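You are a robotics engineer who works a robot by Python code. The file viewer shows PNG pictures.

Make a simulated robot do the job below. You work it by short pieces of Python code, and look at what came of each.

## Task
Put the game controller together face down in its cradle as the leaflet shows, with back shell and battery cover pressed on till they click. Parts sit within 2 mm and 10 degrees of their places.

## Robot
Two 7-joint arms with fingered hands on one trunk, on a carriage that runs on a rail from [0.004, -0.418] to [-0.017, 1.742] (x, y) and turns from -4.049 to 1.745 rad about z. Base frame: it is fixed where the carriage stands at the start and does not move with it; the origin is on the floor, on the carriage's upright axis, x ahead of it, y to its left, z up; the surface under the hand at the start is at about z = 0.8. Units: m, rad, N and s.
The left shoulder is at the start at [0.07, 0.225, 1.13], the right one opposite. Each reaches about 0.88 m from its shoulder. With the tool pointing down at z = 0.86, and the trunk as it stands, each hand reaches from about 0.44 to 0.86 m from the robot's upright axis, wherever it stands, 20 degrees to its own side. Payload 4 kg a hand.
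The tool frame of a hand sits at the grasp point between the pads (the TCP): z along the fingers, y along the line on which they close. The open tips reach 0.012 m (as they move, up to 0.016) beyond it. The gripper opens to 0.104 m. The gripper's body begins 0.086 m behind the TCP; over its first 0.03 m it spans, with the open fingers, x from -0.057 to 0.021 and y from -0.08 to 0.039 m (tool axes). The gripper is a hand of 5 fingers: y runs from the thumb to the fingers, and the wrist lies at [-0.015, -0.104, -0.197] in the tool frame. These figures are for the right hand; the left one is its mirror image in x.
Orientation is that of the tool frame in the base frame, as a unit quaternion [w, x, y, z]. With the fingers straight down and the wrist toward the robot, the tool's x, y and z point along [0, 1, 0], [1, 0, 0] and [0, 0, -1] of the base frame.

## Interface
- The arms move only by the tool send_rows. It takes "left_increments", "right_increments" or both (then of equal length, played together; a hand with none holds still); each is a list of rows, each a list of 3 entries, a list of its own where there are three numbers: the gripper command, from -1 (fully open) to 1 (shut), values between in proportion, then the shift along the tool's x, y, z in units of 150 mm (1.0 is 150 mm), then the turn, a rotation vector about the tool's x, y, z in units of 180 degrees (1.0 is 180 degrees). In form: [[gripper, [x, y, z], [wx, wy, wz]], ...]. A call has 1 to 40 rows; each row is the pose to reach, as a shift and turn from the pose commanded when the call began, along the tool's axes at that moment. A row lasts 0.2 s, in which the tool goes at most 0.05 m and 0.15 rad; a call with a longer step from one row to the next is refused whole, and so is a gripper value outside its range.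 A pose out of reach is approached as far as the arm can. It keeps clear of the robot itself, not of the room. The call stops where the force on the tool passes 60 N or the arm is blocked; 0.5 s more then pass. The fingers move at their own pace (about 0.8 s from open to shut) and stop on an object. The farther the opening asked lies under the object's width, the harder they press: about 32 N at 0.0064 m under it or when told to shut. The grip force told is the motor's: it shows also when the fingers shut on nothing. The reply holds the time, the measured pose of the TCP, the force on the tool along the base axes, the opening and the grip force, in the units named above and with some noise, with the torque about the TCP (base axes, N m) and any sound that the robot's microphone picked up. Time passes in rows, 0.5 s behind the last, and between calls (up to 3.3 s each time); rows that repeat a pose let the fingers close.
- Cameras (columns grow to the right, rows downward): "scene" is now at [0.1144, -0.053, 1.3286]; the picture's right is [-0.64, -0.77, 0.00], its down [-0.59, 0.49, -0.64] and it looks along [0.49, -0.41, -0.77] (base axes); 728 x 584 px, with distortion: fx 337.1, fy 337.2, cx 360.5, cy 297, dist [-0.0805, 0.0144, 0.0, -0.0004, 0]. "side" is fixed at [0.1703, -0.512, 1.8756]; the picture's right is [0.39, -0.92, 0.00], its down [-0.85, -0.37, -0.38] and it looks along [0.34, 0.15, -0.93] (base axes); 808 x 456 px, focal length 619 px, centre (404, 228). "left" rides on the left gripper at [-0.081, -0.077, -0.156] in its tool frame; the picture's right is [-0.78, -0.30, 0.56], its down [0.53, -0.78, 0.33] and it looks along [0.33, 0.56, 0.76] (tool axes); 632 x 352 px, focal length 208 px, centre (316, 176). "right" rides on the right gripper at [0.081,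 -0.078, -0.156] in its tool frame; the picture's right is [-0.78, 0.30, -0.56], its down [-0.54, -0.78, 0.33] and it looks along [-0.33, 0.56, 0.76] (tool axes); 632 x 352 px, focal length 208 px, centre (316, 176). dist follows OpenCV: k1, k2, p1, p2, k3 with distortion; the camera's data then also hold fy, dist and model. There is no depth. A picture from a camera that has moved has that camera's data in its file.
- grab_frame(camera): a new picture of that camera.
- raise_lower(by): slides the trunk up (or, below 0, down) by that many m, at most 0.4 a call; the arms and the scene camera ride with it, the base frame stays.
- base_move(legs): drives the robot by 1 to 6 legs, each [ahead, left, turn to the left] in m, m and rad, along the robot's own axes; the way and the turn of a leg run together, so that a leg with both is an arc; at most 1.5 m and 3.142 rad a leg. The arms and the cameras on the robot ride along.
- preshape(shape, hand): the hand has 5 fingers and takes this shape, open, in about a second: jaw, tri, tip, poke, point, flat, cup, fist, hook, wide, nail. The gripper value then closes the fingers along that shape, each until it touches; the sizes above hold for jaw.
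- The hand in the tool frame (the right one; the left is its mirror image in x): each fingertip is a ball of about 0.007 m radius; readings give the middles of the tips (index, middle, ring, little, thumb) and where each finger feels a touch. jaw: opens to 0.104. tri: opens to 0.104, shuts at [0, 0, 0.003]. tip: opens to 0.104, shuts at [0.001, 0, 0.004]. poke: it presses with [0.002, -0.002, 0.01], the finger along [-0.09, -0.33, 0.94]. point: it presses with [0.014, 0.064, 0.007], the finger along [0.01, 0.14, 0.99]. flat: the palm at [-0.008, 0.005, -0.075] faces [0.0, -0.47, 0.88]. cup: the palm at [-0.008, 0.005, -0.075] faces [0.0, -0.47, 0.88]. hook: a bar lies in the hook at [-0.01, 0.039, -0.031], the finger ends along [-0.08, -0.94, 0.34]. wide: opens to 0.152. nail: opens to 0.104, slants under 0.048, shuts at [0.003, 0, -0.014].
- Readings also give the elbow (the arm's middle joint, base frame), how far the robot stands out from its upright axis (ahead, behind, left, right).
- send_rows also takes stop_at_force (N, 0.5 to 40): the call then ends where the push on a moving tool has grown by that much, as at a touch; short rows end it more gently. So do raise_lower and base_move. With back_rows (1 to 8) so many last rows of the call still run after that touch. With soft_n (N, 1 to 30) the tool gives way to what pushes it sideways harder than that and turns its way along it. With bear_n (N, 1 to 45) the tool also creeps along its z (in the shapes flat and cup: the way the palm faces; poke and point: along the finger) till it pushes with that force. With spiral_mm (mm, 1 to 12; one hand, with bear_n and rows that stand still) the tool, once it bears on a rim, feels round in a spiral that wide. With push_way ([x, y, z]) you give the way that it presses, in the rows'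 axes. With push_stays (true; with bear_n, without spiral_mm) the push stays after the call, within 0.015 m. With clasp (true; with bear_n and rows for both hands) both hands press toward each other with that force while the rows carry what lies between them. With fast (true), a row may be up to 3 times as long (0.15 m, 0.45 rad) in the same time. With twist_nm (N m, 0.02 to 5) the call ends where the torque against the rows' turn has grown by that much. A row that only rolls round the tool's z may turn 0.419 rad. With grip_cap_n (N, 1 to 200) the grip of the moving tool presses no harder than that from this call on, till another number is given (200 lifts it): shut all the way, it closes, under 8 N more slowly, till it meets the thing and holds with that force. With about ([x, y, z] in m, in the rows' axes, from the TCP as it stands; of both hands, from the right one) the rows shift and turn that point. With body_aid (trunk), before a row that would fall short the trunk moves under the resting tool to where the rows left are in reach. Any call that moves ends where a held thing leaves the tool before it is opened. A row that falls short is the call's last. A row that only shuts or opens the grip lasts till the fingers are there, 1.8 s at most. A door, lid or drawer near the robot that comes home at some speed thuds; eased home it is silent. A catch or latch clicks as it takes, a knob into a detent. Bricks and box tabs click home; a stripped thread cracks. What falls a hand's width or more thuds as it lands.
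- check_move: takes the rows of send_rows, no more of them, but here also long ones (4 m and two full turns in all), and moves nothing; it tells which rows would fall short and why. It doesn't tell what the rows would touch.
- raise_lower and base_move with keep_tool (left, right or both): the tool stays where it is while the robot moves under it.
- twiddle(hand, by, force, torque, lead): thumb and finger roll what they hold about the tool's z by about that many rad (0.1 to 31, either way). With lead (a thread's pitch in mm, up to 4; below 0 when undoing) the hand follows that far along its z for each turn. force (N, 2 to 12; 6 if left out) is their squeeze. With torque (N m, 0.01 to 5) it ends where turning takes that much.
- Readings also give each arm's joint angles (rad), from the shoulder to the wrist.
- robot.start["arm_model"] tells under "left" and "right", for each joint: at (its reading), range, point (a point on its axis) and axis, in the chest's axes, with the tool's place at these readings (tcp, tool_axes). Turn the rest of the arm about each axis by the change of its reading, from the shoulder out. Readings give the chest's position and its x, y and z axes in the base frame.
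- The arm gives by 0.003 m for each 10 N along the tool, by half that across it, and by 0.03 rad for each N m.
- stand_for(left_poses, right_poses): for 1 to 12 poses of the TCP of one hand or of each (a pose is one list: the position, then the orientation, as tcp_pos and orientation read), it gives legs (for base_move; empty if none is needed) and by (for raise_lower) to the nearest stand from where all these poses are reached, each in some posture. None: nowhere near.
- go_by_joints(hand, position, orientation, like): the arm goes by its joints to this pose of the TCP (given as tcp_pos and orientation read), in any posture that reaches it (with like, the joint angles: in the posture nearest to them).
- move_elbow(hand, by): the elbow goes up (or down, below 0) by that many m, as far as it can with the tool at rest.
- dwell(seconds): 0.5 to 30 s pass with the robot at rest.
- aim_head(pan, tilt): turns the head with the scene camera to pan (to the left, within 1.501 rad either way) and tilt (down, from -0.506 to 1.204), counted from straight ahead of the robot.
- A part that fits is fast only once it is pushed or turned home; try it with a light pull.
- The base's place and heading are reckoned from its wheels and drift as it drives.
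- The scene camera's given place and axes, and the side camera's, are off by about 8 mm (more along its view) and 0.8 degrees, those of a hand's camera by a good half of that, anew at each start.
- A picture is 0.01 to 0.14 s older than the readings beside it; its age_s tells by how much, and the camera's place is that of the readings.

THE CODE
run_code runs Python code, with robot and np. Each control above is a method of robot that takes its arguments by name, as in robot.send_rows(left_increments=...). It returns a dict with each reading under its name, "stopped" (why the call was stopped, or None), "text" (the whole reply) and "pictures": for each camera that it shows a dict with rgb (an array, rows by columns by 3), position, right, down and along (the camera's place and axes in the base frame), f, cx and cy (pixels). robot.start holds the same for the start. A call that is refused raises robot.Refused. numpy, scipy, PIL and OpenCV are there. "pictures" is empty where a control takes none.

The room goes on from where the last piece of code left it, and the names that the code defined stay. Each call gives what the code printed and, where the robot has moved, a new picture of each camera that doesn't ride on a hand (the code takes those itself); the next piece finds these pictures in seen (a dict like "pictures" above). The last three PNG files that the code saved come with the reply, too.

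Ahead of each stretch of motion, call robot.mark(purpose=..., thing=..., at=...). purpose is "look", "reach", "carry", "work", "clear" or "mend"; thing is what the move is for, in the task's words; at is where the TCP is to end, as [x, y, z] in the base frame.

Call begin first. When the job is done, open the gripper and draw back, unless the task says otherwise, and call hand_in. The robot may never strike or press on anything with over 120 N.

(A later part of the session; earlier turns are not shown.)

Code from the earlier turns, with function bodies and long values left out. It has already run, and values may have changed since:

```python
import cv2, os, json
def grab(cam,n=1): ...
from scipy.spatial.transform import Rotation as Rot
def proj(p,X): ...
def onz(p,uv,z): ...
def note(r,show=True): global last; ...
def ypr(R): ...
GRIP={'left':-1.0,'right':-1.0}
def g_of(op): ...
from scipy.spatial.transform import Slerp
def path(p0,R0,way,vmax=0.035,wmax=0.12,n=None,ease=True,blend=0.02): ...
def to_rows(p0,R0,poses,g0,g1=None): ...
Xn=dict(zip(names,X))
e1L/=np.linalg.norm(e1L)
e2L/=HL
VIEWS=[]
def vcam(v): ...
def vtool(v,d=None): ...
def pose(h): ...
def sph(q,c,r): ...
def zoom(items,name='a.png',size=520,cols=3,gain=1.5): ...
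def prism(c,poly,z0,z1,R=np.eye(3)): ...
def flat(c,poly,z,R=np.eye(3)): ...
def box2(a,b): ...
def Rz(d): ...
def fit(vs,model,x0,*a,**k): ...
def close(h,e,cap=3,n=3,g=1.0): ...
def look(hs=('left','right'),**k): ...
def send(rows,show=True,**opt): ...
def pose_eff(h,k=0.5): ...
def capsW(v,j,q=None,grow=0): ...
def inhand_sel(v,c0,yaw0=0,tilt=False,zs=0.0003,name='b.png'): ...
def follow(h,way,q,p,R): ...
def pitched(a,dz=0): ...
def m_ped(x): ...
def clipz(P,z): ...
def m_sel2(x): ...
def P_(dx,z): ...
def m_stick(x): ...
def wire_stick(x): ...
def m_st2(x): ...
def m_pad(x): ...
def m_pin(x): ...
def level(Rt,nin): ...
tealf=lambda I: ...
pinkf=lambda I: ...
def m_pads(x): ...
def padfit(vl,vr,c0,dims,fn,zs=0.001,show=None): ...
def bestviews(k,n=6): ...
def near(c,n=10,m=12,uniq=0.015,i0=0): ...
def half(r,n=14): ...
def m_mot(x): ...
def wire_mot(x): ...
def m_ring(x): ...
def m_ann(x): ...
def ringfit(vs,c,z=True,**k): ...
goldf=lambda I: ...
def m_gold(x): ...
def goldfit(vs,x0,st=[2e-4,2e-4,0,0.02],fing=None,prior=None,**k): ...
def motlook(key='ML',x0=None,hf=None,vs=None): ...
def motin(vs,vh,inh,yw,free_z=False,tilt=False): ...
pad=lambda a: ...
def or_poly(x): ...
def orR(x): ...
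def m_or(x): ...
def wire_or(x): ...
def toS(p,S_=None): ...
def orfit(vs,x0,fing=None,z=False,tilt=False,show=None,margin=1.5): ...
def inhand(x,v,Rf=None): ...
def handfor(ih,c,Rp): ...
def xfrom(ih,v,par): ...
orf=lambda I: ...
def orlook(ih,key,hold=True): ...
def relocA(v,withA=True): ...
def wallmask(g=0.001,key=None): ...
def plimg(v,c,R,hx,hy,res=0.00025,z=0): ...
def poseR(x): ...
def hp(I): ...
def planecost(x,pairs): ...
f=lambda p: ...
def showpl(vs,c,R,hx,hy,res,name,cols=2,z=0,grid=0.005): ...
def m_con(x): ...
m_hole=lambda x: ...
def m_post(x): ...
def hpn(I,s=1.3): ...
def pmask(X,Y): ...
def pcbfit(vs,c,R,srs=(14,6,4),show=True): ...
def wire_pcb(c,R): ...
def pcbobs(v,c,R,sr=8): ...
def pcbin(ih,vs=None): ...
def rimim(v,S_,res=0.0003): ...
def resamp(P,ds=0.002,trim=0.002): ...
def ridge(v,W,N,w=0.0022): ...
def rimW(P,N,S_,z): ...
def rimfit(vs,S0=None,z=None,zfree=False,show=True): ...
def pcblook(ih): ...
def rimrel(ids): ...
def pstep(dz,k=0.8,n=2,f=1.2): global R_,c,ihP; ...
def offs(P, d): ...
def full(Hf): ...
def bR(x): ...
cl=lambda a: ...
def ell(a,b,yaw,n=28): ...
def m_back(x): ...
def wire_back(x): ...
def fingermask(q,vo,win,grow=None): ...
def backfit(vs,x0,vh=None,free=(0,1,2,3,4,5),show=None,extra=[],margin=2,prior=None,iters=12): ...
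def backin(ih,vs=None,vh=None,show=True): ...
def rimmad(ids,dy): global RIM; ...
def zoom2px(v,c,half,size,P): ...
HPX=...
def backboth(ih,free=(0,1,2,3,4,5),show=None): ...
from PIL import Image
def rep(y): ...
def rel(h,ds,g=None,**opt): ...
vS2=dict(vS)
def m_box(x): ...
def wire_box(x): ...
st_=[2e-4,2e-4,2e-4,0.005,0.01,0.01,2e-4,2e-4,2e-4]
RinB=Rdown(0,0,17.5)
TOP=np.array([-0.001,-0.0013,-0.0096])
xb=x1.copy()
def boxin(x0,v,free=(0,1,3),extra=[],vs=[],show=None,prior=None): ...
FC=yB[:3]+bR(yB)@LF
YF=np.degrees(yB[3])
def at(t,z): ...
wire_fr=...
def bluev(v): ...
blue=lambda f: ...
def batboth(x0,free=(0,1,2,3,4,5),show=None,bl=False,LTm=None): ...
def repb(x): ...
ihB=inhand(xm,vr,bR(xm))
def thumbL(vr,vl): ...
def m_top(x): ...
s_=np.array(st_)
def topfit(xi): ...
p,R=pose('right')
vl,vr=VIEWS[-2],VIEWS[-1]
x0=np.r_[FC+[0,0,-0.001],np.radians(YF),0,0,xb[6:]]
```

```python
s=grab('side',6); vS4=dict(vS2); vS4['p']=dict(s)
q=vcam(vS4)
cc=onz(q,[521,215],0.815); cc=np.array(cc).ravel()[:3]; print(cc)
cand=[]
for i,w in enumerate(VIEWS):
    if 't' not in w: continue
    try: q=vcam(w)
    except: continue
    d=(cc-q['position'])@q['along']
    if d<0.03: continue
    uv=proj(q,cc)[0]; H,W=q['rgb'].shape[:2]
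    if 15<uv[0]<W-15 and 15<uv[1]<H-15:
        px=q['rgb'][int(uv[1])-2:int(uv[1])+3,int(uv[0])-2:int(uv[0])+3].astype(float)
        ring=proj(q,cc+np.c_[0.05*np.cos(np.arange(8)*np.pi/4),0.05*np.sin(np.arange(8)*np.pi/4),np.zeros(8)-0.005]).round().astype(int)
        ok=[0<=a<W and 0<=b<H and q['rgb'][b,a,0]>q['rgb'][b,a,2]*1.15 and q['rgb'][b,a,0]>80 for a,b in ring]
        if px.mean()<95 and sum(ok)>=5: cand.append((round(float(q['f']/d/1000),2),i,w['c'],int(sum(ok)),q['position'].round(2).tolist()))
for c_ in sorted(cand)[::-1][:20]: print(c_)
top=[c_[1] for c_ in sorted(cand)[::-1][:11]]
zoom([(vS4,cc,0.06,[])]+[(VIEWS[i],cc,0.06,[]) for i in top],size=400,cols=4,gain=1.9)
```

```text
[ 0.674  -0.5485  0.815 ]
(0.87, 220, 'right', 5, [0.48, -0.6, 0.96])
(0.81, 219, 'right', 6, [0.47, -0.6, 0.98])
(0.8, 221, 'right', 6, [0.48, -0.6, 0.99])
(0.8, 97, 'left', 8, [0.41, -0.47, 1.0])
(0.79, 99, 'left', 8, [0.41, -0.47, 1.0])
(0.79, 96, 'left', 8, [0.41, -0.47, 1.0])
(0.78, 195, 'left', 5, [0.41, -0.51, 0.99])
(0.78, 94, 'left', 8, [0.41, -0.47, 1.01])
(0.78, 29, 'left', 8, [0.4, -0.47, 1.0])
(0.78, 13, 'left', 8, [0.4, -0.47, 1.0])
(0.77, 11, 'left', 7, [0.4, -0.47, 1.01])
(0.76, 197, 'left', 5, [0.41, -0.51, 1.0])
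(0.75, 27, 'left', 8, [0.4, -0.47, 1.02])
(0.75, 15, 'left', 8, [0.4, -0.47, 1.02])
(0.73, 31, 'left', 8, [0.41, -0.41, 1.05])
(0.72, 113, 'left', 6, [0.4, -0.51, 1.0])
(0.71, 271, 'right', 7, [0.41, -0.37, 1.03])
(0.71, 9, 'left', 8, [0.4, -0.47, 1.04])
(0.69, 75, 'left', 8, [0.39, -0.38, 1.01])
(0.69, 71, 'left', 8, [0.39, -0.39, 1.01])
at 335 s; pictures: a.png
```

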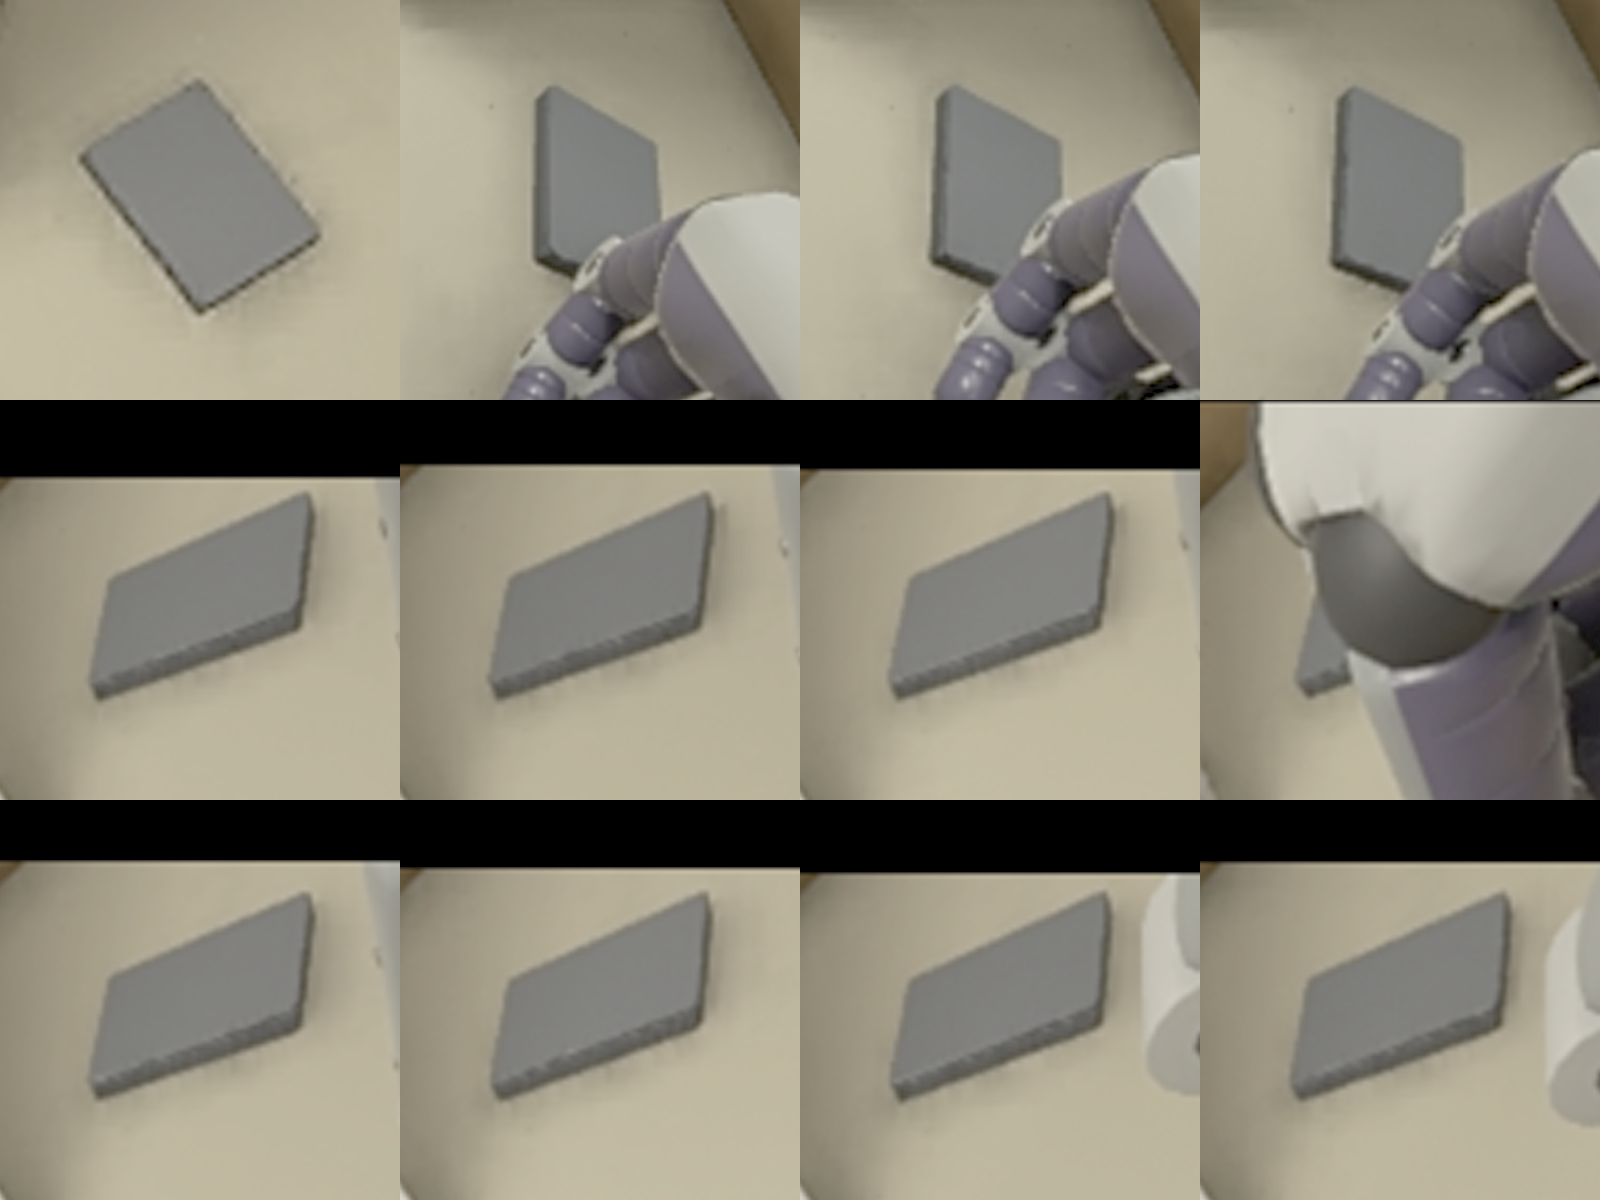

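```python
P=onz(vcam(vS4),zoom2px(vS4,cc,0.06,400,[(80,157),(200,80),(320,235),(202,312)]),0.816); print(P)
d=P[1]-P[0]; yw=np.arctan2(d[1],d[0]); print(np.degrees(yw))
xv=np.r_[P.mean(0),yw,0,0,0.043,0.059,0.006]
sh=[]; xv=fit([vS4,VIEWS[97],VIEWS[29],VIEWS[13],VIEWS[31],VIEWS[271],VIEWS[220],VIEWS[219]],m_box,xv,[2e-4,2e-4,2e-4,0.005,0,0,2e-4,2e-4,2e-4],margin=2.5,iters=25,show=sh,fing=[{'px':[(330,120),(420,120),(420,200),(330,200)],'v':VIEWS[i]} for i in ()])
Image.fromarray(np.hstack(sh)).save('a.png'); print(np.degrees(xv[3]))
q0=np.array(last['right_joint angles']); p,R=pose('right'); chest=np.array(last['chest position'])
for add in (0,180):
    Rt=Rz(np.degrees(xv[3])+add)@RinB; pt=xv[:3]-Rt@TOP
    q,we,worst,mg,P=follow('right',[(p+[0,0,0.03],R),(pt+[0,0,0.04],Rt),(pt,Rt)],q0,p,R)
    print(ypr(Rt).round(1),'err',round(we,4),'worst',round(worst,2),mg.round(2),'elbow',P[3].round(3),'wrist',P[5].round(3),'cam',(pt+Rt@[0.081,-0.078,-0.156]).round(3),'knuckle',(pt+Rt@[-0.06,0.03,-0.04]).round(3))
print(Xn['lfTL'],Xn['lfTL']+0.42*e1L,Xn['lfTL']+0.42*e1L+0.303*e2L)
```

```text
[[ 0.6725 -0.5109  0.816 ]
 [ 0.7109 -0.5358  0.816 ]
 [ 0.6768 -0.5854  0.816 ]
 [ 0.6394 -0.561   0.816 ]]
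-32.94057379915533
fit [0.6752, -0.54798, 0.81769, -0.5964, 0.0, 0.0, 0.04461, 0.06087, 0.00718] sd [0.03, 0.02, 0.03, 0.61, 0.0, 0.0, 0.04, 0.03, 0.03] rms [np.float64(4.1), np.float64(3.3), np.float64(3.5), np.float64(3.5), np.float64(3.2), np.float64(3.7), np.float64(5.6), np.float64(5.9)]
-34.1713004043613
[-34.2   0.   17.5] err 0.0 worst 0.58 [1.75 0.71 1.8  1.15 2.8  1.01 1.6 ] elbow [ 0.269 -0.695  1.036] wrist [ 0.551 -0.548  0.992] cam [ 0.631 -0.477  0.982] knuckle [ 0.664 -0.62   0.829]
[145.8   0.   17.5] err 0.1168 worst 0.01 [1.78 0.36 1.31 0.01 1.5  0.22 0.63] elbow [ 0.39  -0.571  1.179] wrist [ 0.687 -0.562  1.059] cam [ 0.719 -0.619  0.982] knuckle [ 0.686 -0.476  0.829]
[ 0.766  -0.0479  1.0705] [ 0.773  -0.4678  1.0676] [ 0.62   -0.4686  0.8061]
at 335 s; pictures: none, as the robot has not moved
```

```python
xv[2]=0.8174
Rt=Rz(np.degrees(xv[3]))@RinB; pt=xv[:3]-Rt@TOP
robot.mark(purpose='reach',thing='battery cover',at=[float(a) for a in pt])
p,R=pose_eff('right'); sl=Slerp([0,1],Rot.from_matrix([R,Rt]))
way=[(np.array([0.492,-0.405,0.885]),sl(0.12).as_matrix()),(np.array([0.555,-0.50,0.878]),sl(0.6).as_matrix()),(np.array([0.645,-0.54,0.85]),sl(0.95).as_matrix()),(pt+[0,0,0.018],Rt)]
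rr=to_rows(p,R,path(p,R,way,vmax=0.032,wmax=0.12),GRIP['right']); print(len(rr)); t=robot.check_move(right_increments=rr)['text']; print(t)
if t.startswith('every row'):
    r=send({'right_increments':rr})
    look(('left','right'),n=6); vr=VIEWS[-1]
    zoom([(vr,xv[:3],0.06,wire_box(xv)),(VIEWS[-2],FC,0.05,wire_fr())],size=760,cols=2)
    Image.fromarray(vr['p']['rgb']).resize((1264,704),Image.LANCZOS).save('b.png')
```

```text
12
every row is in reach
right fingertips at the last pose, as now bent (base frame): [[0.702, -0.566, 0.839], [0.662, -0.562, 0.867], [0.65, -0.575, 0.871], [0.642, -0.586, 0.873], [0.651, -0.531, 0.839]]
t 337.9 stopped: None
  right [0.6779, -0.5445, 0.8251] F [0.1, 0.5, -0.3] T [0.01, -0.04, 0.0] open 0.0484 gf 0.0 tips [0.0014, 0.0309, -0.0142] [0.0003, -0.0318, -0.0137]
left view 322 tool [ 0.4913 -0.2107  0.874 ] [-80.31  -0.31   0.1 ] n,res,sd 46 0.1 0.1 vs cmd [-1.2 -0.8 -1.1]
right view 323 tool [ 0.6793 -0.5451  0.8267] [-34.02  -0.36  17.37] n,res,sd 2 0.15 0.57 vs cmd [ 0.3  0.3 -0.8]
at 338 s; pictures: scene, side, a.png, b.png
```

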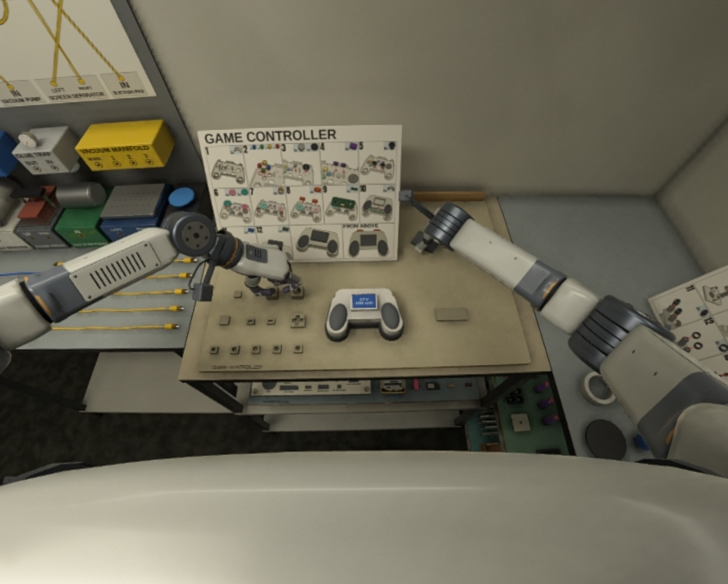

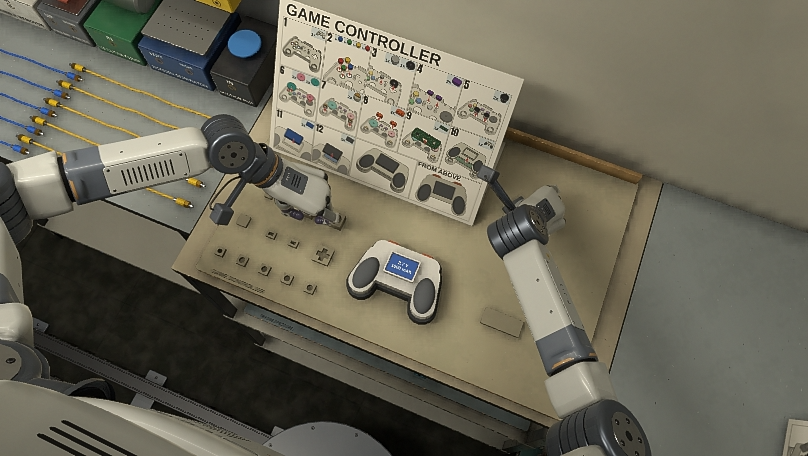

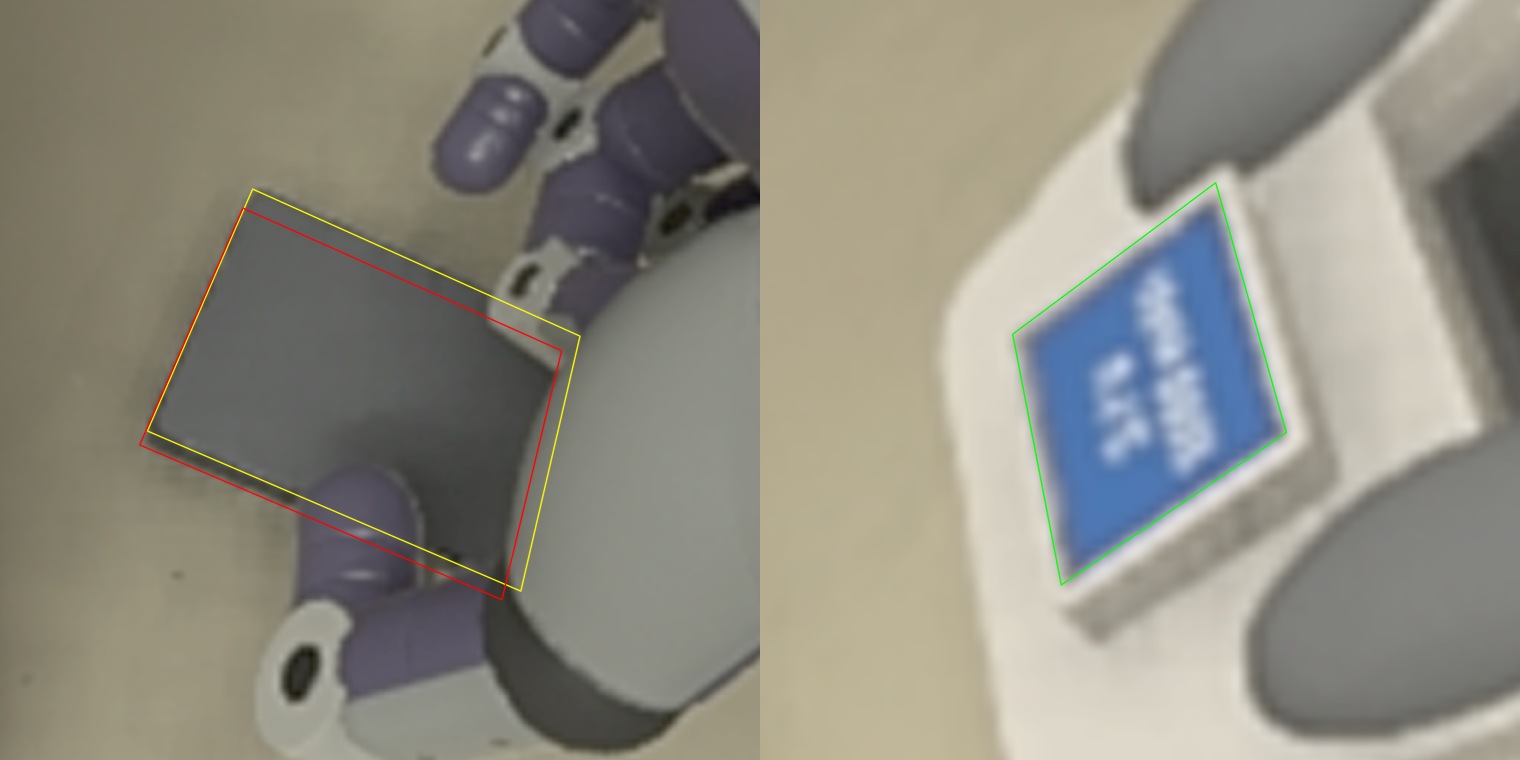

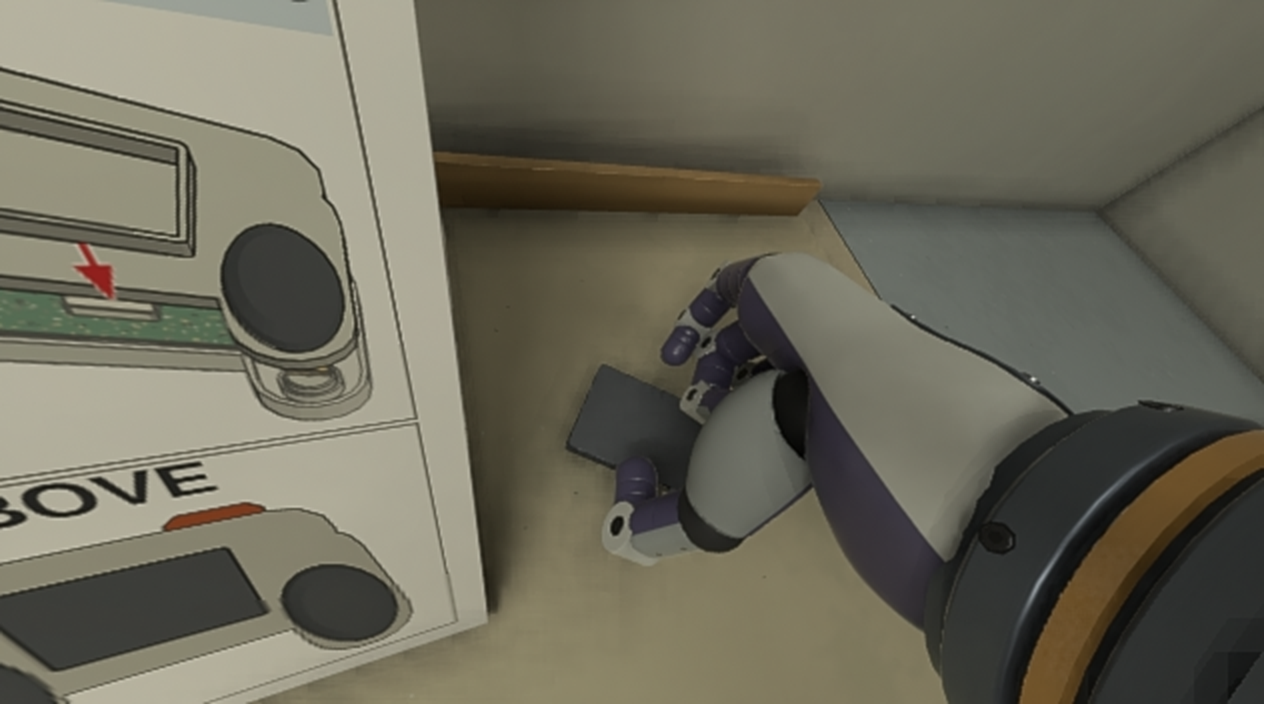

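```python
v=VIEWS[-1]; p,R=vtool(v)
x2=boxin(xv,v,extra=[{'px':HPX,'v':v}]); print(((x2[:3]-xv[:3])*1000).round(2),np.degrees(x2[3]))
Rt=Rz(np.degrees((x2[3]+xv[3])/2))@RinB; pt=x2[:3]-Rt@(TOP+[0,0,-0.0004])
p,R=pose_eff('right')
r=send({'right_increments':to_rows(p,R,path(p,R,[(pt+[0,0,0.009],Rt),(pt,Rt)],n=4,ease=False,blend=0),GRIP['right'])},stop_at_force=3)
look(('right',),n=6); v=VIEWS[-1]; p,R=vtool(v); print('err',((pt-p)*1000).round(2))
x3=boxin(x2,v,extra=[{'px':HPX,'v':v}]); print('top in hand',(R.T@(x3[:3]-p)*1000).round(2),ypr(bR(x3).T@R).round(1))
x4=boxin(x3,v,free=(0,1,2,3),extra=[{'px':HPX,'v':v}]); print('top in hand (depth free)',(R.T@(x4[:3]-p)*1000).round(2))
zoom([(v,xv[:3],0.055,wire_box(x3))],size=800,cols=1)
```

```text
[ 0.25 -0.75  0.  ] -33.68708036705257
t 339.1 stopped: None
  right [0.6779, -0.546, 0.807] F [0.4, -0.5, -0.1] T [-0.01, 0.03, -0.02] open 0.0484 gf 0.0 tips [0.0014, 0.0309, -0.0142] [0.0003, -0.0318, -0.0137]
right view 324 tool [ 0.6788 -0.5466  0.8065] [-33.98   0.03  17.24] n,res,sd 1 0.01 0.86 vs cmd [ 0.3 -0.4 -2. ]
err [-0.1   0.45  1.64]
top in hand [ -0.01  -2.03 -11.39] [-0.1  0.  17.2]
top in hand (depth free) [  0.71  -2.78 -13.3 ]
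at 339 s; pictures: scene, side, a.png
```

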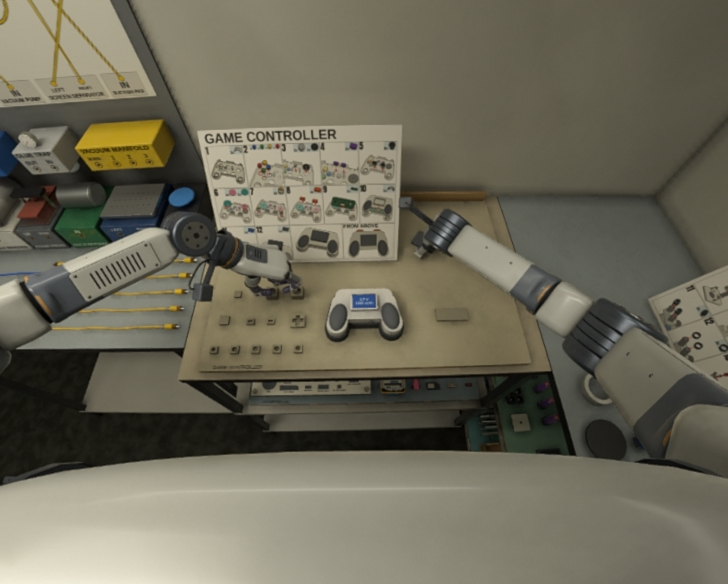

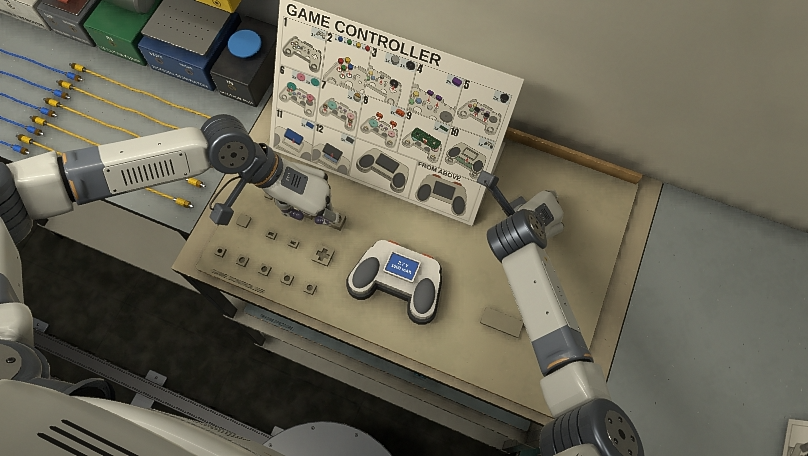

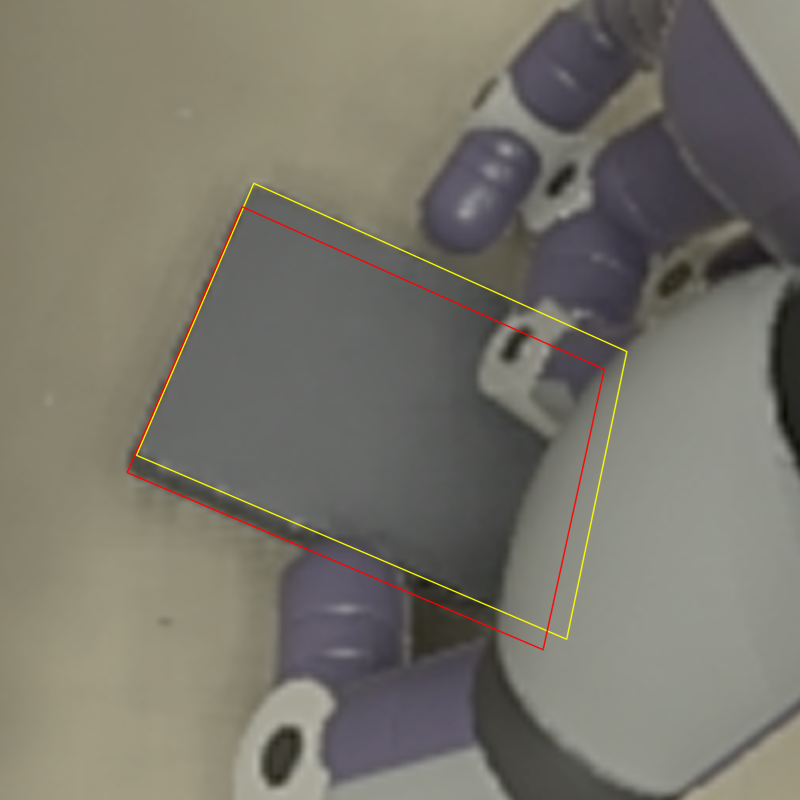

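```python
e=R@(R.T@(x3[:3]-p)-np.array([-0.0013,-0.0013,-0.0105])); print(e*1000)
r=close('right',e,cap=7,n=3)
look(('right',),n=4); v=VIEWS[-1]; p,R=vtool(v)
x3=boxin(x3,v,extra=[{'px':HPX,'v':v}]); print('top in hand',(R.T@(x3[:3]-p)*1000).round(2),ypr(bR(x3).T@R).round(1))
ihC=inhand(x3,v,bR(x3))
zoom([(v,xv[:3],0.055,wire_box(x3))],size=800,cols=1)
```

```text
[-0.0588  1.2098  1.2298]
t 340.2 stopped: None
  right [0.6779, -0.5458, 0.8079] F [0.2, 0.0, 1.3] T [0.0, 0.03, 0.01] open 0.0402 gf 7.0 tips [0.0014, 0.0267, -0.0136] [0.0005, -0.0279, -0.0154]
  > left_mean force: [0.14, 0.27, 0.07]
  > right_mean force: [0.07, 0.33, 0.93]
  > right_touch: [[-0.0007, 0.0221, -0.0096], -, -, -, [-0.0016, -0.0231, -0.008]]
right view 325 tool [ 0.6781 -0.5459  0.8087] [-34.18   0.1   17.17] n,res,sd 1 0.0 0.86 vs cmd [-0.4 -0.8 -1.1]
top in hand [-0.3  -0.75 -9.19] [-0.8  0.1 17.2]
at 340 s; pictures: scene, side, a.png
```

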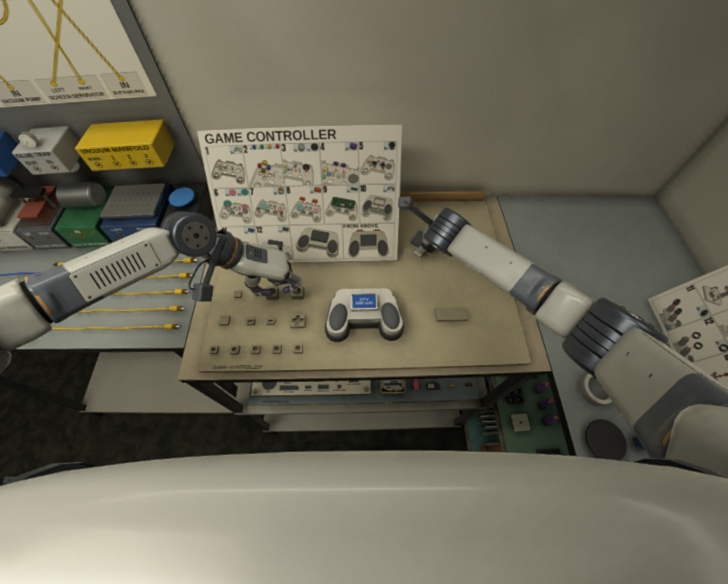

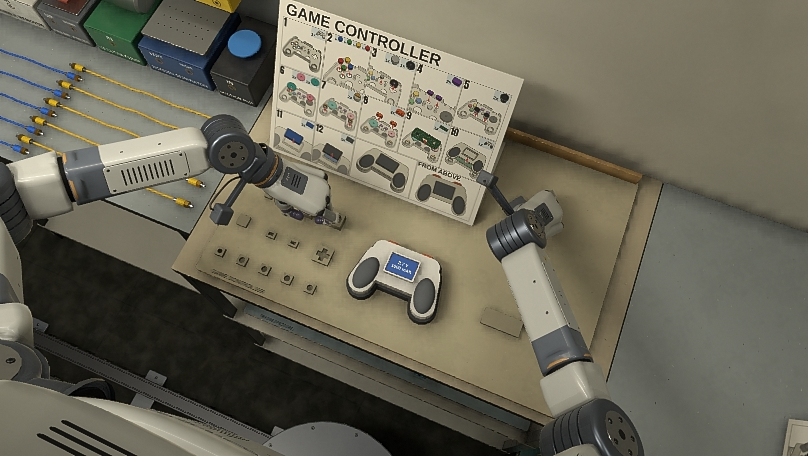

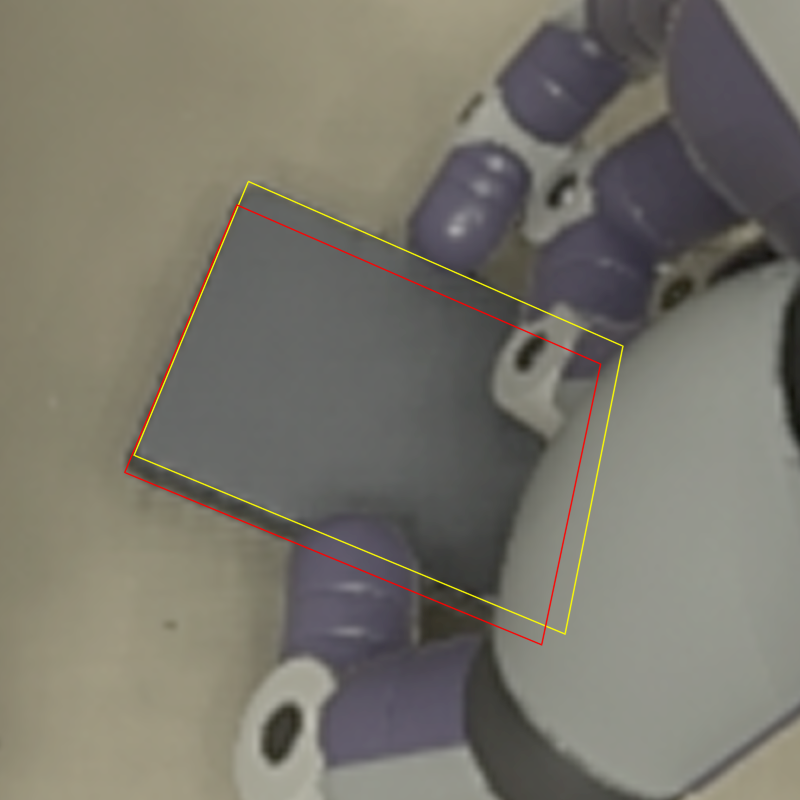

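```python
p,R=pose_eff('right')
robot.mark(purpose='carry',thing='battery cover',at=[float(a) for a in handfor(ihC,FC+[0,0,0.003],Rz(YF))[0]])
r=send({'right_increments':to_rows(p,R,[(p+np.array(d),R) for d in ([0,0,0.004],[0,0,0.012],[-0.003,0.0,0.021],[-0.009,0.001,0.028])],GRIP['right'])})
look(('right',),n=4); v=VIEWS[-1]; p,R=vtool(v)
x0=np.r_[xfrom(ihC,v,[])[:6],xv[6:]]
zoom([(v,x0[:3],0.055,wire_box(x0))],size=800,cols=1)
```

```text
t 341.6 stopped: None
  right [0.6682, -0.5452, 0.8356] F [-1.0, -0.6, 0.4] T [-0.01, -0.01, 0.0] open 0.04 gf 6.7 tips [0.0011, 0.027, -0.0136] [0.0012, -0.028, -0.0136]
  > right_touch: [[-0.0014, 0.022, -0.0086], -, -, -, [-0.0019, -0.0231, -0.0082]]
right view 326 tool [ 0.6694 -0.5458  0.8368] [-34.14   0.01  17.21] n,res,sd 5 0.12 0.25 vs cmd [-0.  -1.6 -1. ]
at 342 s; pictures: scene, side, a.png
```

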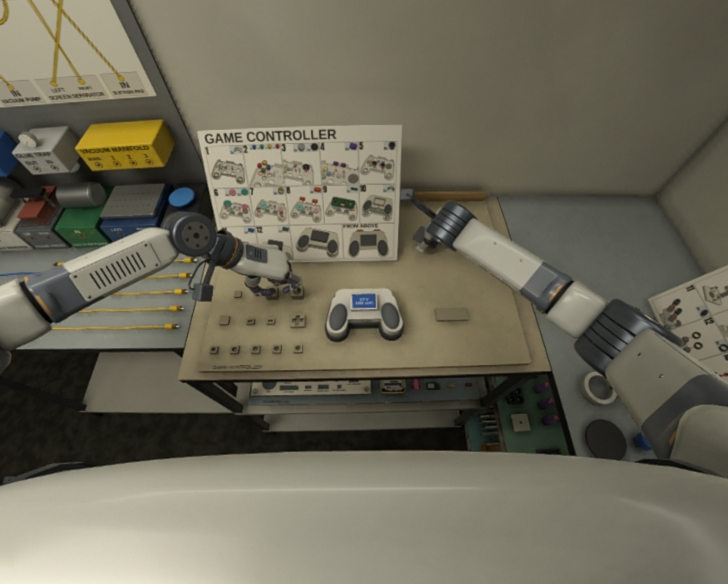

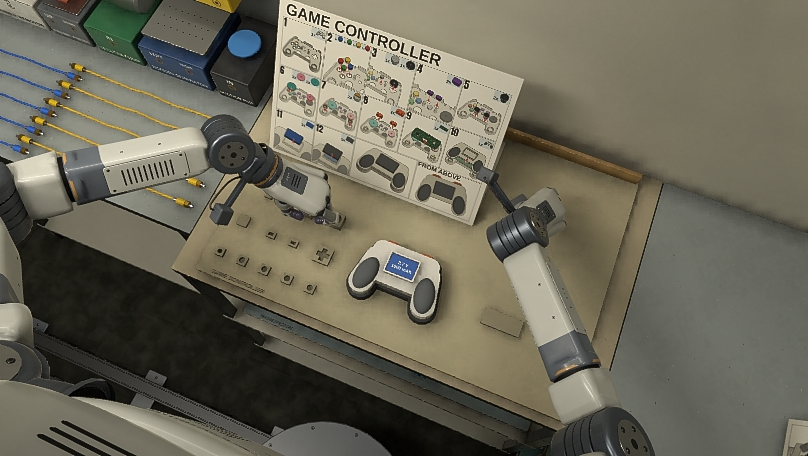

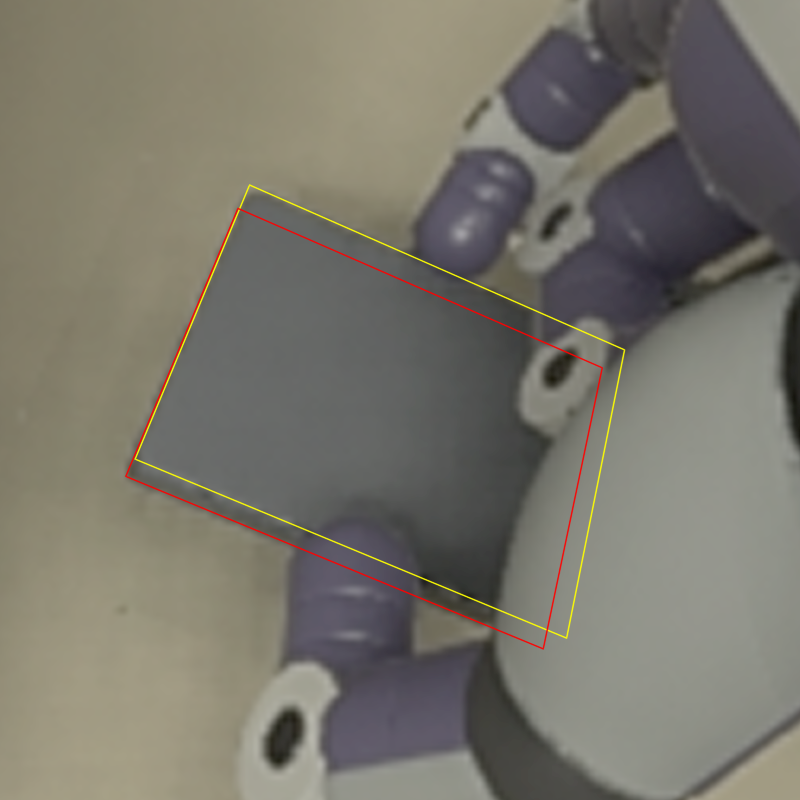

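```python
def m_fr(x):
    R=bR(x); c=x[:3]; a,b,h,t=x[6:10]
    return [prism(c,box2(a,b),-h,0,R),flat(c,box2(a,b),0,R),flat(c,box2(a-2*t,b-2*t),0,R),[flat(c,box2(a-2*t,b-2*t),0,R),flat(c,box2(a-2*t-0.0008,b-2*t-0.0008),-0.001,R)]]
s=grab('side',8); vS5=dict(vS2); vS5['p']=dict(s)
xf=np.r_[FC,np.radians(YF),0,0,0.0391,0.0546,0.0091,0.002]
sh=[]; vr=VIEWS[321]
xf=fit([VIEWS[322],vr,vS5],m_fr,xf,[2e-4,2e-4,2e-4,0.005,0,0,2e-4,2e-4,2e-4,1e-4],margin=2,iters=25,fing=[{'px':HPX,'v':vr},vr],show=sh)
print(((xf[:3]-FC)*1000).round(2),np.degrees(xf[3]))
xf2=fit([VIEWS[322],vr],m_fr,xf,[2e-4,2e-4,2e-4,0.005,0,0,2e-4,2e-4,2e-4,1e-4],margin=2,iters=25,fing=[{'px':HPX,'v':vr},vr])
print(((xf2[:3]-FC)*1000).round(2),np.degrees(xf2[3]))
Image.fromarray(np.hstack(sh)).resize((1560,1040)).save('b.png')
ph,Rh=handfor(ihC,FC+[0,0,0.0145],Rz(YF)); print(ph,ypr(Rh))
p,R=pose_eff('right'); sl=Slerp([0,1],Rot.from_matrix([R,Rh]))
way=[(np.array([0.62,-0.535,0.862]),sl(0.15).as_matrix()),(np.array([0.545,-0.485,0.884]),sl(0.55).as_matrix()),(np.array([0.492,-0.397,0.882]),Rh),(ph,Rh)]
rr=to_rows(p,R,path(p,R,way,vmax=0.028,wmax=0.12),GRIP['right']); print(len(rr)); t=robot.check_move(right_increments=rr)['text']; print(t)
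if t.startswith('every row'):
    r=send({'right_increments':rr})
    look(('left','right'),n=6); vl,vr=VIEWS[-2],VIEWS[-1]
    x0=np.r_[xfrom(ihC,vr,[])[:6],xv[6:]]
    zoom([(w,x0[:3]-[0,0,0.005],0.055,wire_box(x0)) for w in (vl,vr)],size=760,cols=2)
```

```text
fit [0.48177, -0.38819, 0.8568, 0.01216, 0.0, 0.0, 0.03952, 0.05531, 0.00897, 0.00264] sd [0.02, 0.02, 0.03, 0.53, 0.0, 0.0, 0.03, 0.03, 0.08, 0.02] rms [np.float64(7.2), np.float64(7.3), np.float64(8.3)]
[ 0.29 -0.43 -1.21] 0.6965514892123378
fit [0.48172, -0.38783, 0.85706, 0.01282, 0.0, 0.0, 0.03959, 0.05484, 0.00905, 0.00263] sd [0.02, 0.04, 0.04, 0.86, 0.0, 0.0, 0.04, 0.08, 0.09, 0.03] rms [np.float64(7.3), np.float64(7.3)]
[ 0.24 -0.07 -0.95] 0.7346356460289752
[ 0.4822 -0.3848  0.8638] [-0.0144  0.1009 17.17  ]
12
every row is in reach
right fingertips at the last pose, as now bent (base frame): [[0.509, -0.388, 0.877], [0.479, -0.411, 0.916], [0.478, -0.428, 0.919], [0.476, -0.441, 0.92], [0.454, -0.388, 0.877]]
t 344.2 stopped: None
  right [0.4818, -0.3861, 0.863] F [-0.1, 0.4, 0.3] T [-0.01, -0.02, -0.02] open 0.04 gf 7.2 tips [0.0011, 0.027, -0.0136] [0.0012, -0.028, -0.0136]
  > right_touch: [[-0.0022, 0.0221, -0.0078], -, -, -, [-0.0027, -0.0228, -0.0079]]
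left view 327 tool [ 0.4912 -0.2104  0.874 ] [-80.36  -0.34   0.01] n,res,sd 41 0.07 0.1 vs cmd [-1.3 -0.5 -1. ]
right view 328 tool [ 0.4821 -0.3855  0.865 ] [-0.    0.08 17.36] n,res,sd 36 0.05 0.08 vs cmd [ 0.1 -1.2 -0.5]
at 344 s; pictures: scene, side, b.png, a.png
```

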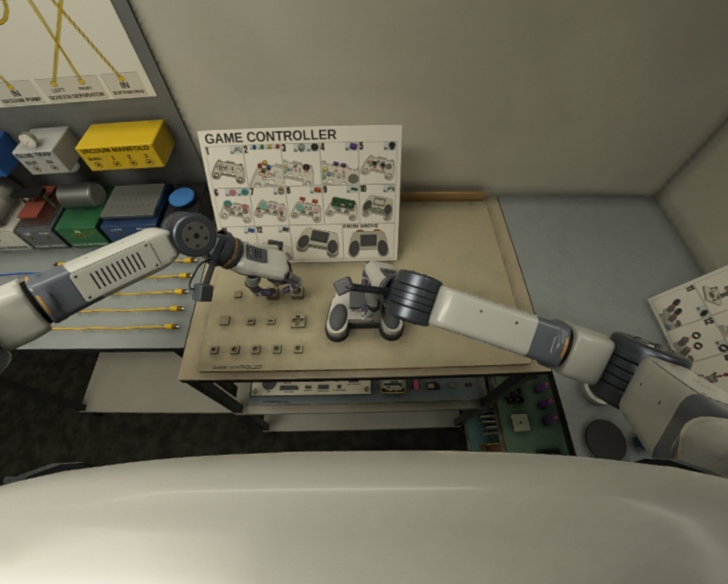

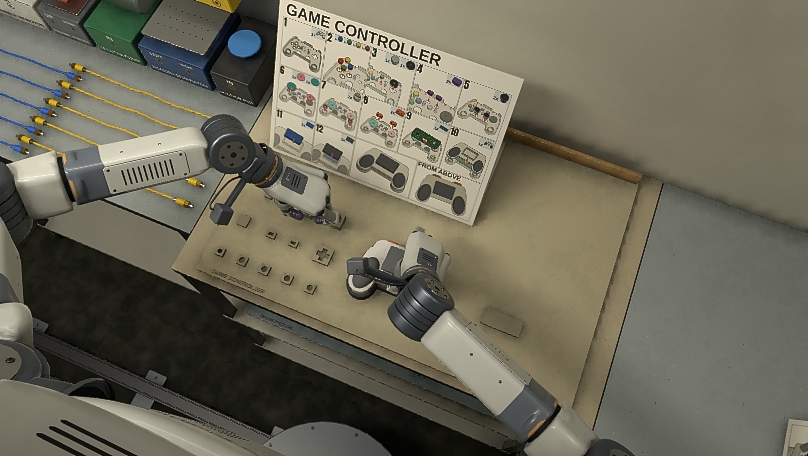

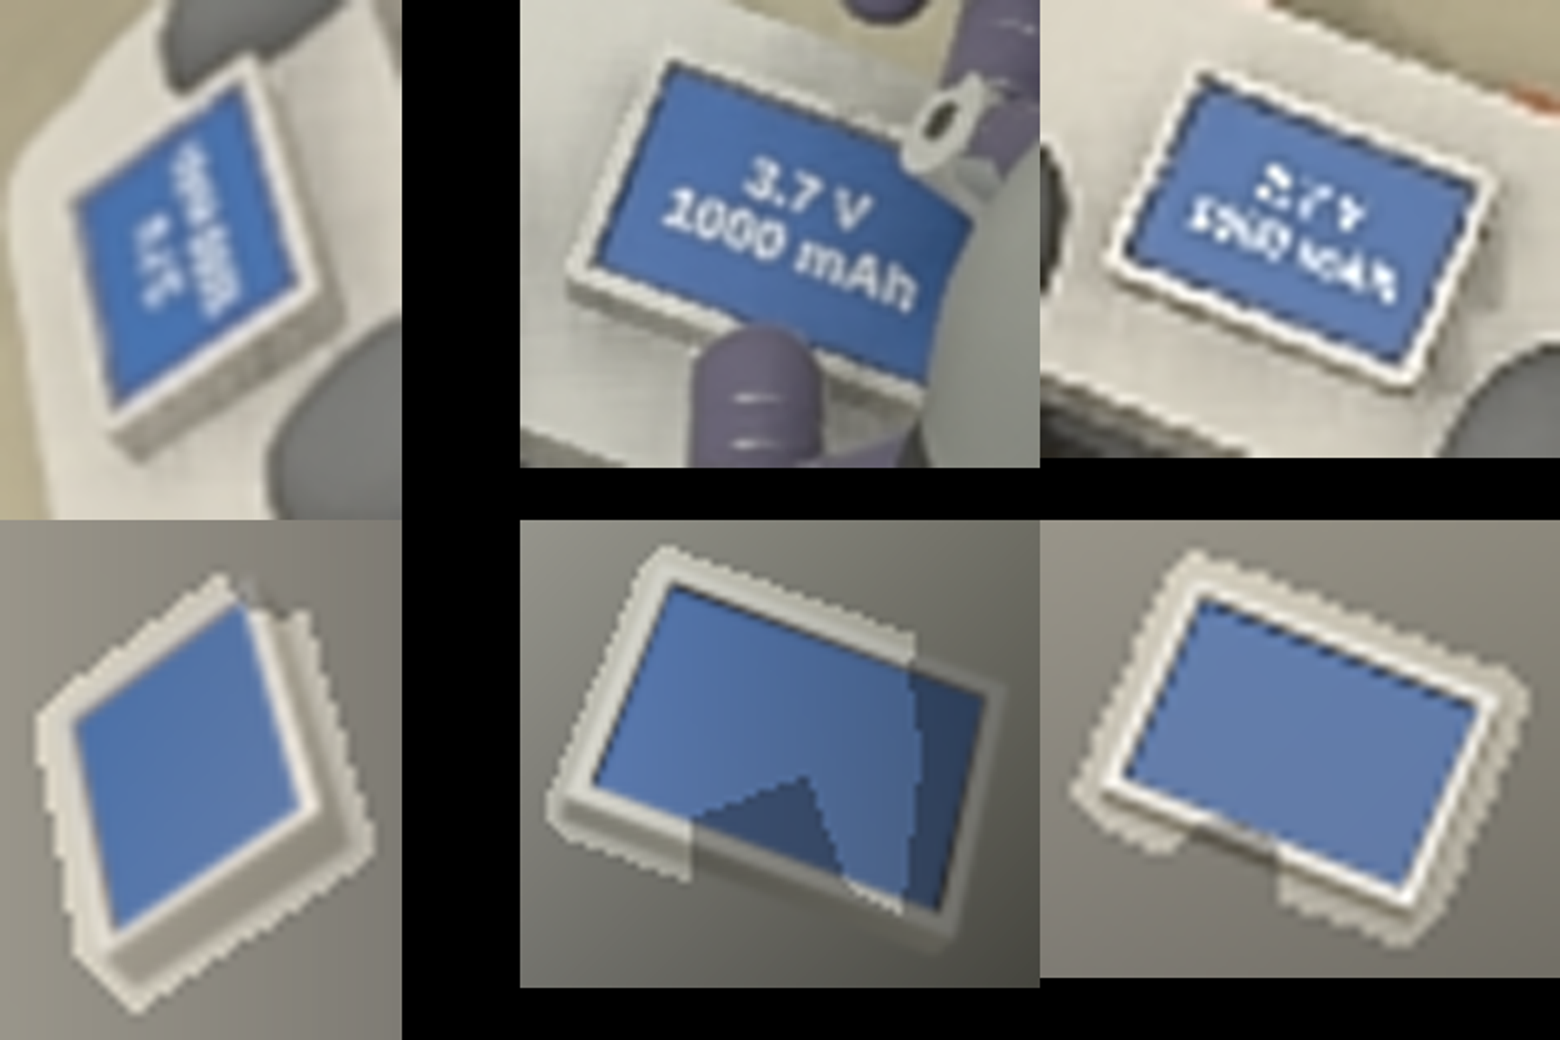

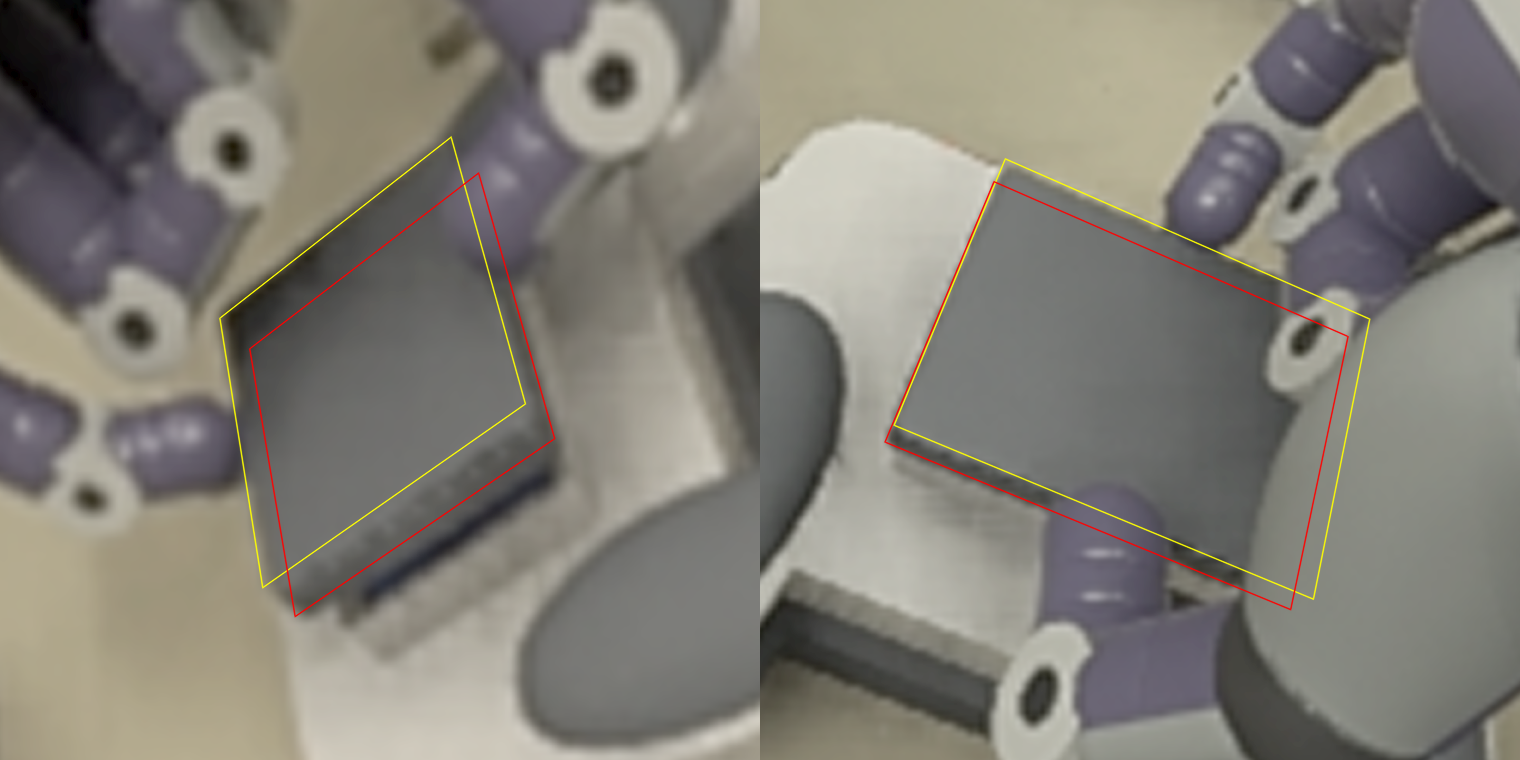

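```python
FC=np.array([0.48173,-0.3879,0.8571]); YF=0.72; xf=xf2.copy()
def covboth(x0,free=(0,1,2,3,4,5),show=None,withframe=True,prior=None):
    vl,vr=VIEWS[-2],VIEWS[-1]; s_=np.zeros(9)
    for j in free: s_[j]=st_[j]
    md=(lambda x:m_fr(xf)[:3]+m_box(x)) if withframe else m_box
    p,R=vtool(vr); t=vr['tips'][0]; q=vcam(vl); d=np.array([0,0.85,-0.5])
    IX=cv2.convexHull(np.vstack([proj(q,sph(q,R@(t+d*s)+p,r_)) for s,r_ in ((0,0.0075),(0.02,0.009))]).astype(np.float32))[:,0]
    return fit([vl,vr],md,x0,s_,margin=2.5,iters=25,fing=[{'px':HPX,'v':vr},vr,{'px':thumbL(vr,vl),'v':vl},{'px':IX,'v':vl}],show=show,verbose=False,prior=prior)
repb(x0); sh=[]
xa=covboth(x0,show=sh); repb(xa)
xc=covboth(x0,show=sh,withframe=False); repb(xc)
xd=covboth(xa,free=range(9)); repb(xd)
Image.fromarray(np.hstack(sh)).resize((1560,780)).save('b.png')
zoom([(w,x0[:3]-[0,0,0.005],0.055,wire_box(xa)) for w in (vl,vr)],size=760,cols=2,gain=2)
```

```text
top [-0.34 -0.64 16.58] bottom [-0.34 -0.61  9.41] yaw 0.08 tilt [ 0.19 -0.02] dims [44.61 60.87  7.18]
top [-0.28 -0.39 15.8 ] bottom [-0.22 -0.72  8.64] yaw -0.77 tilt [-2.63 -0.52] dims [44.61 60.87  7.18]
top [-0.38 -0.41 15.89] bottom [-0.28 -0.76  8.73] yaw -0.72 tilt [-2.77 -0.75] dims [44.61 60.87  7.18]
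top [-0.57  0.   16.34] bottom [-0.42 -0.36  8.22] yaw -0.81 tilt [-2.58 -1.02] dims [44.22 60.1   8.12]
at 344 s; pictures: b.png, a.png
```

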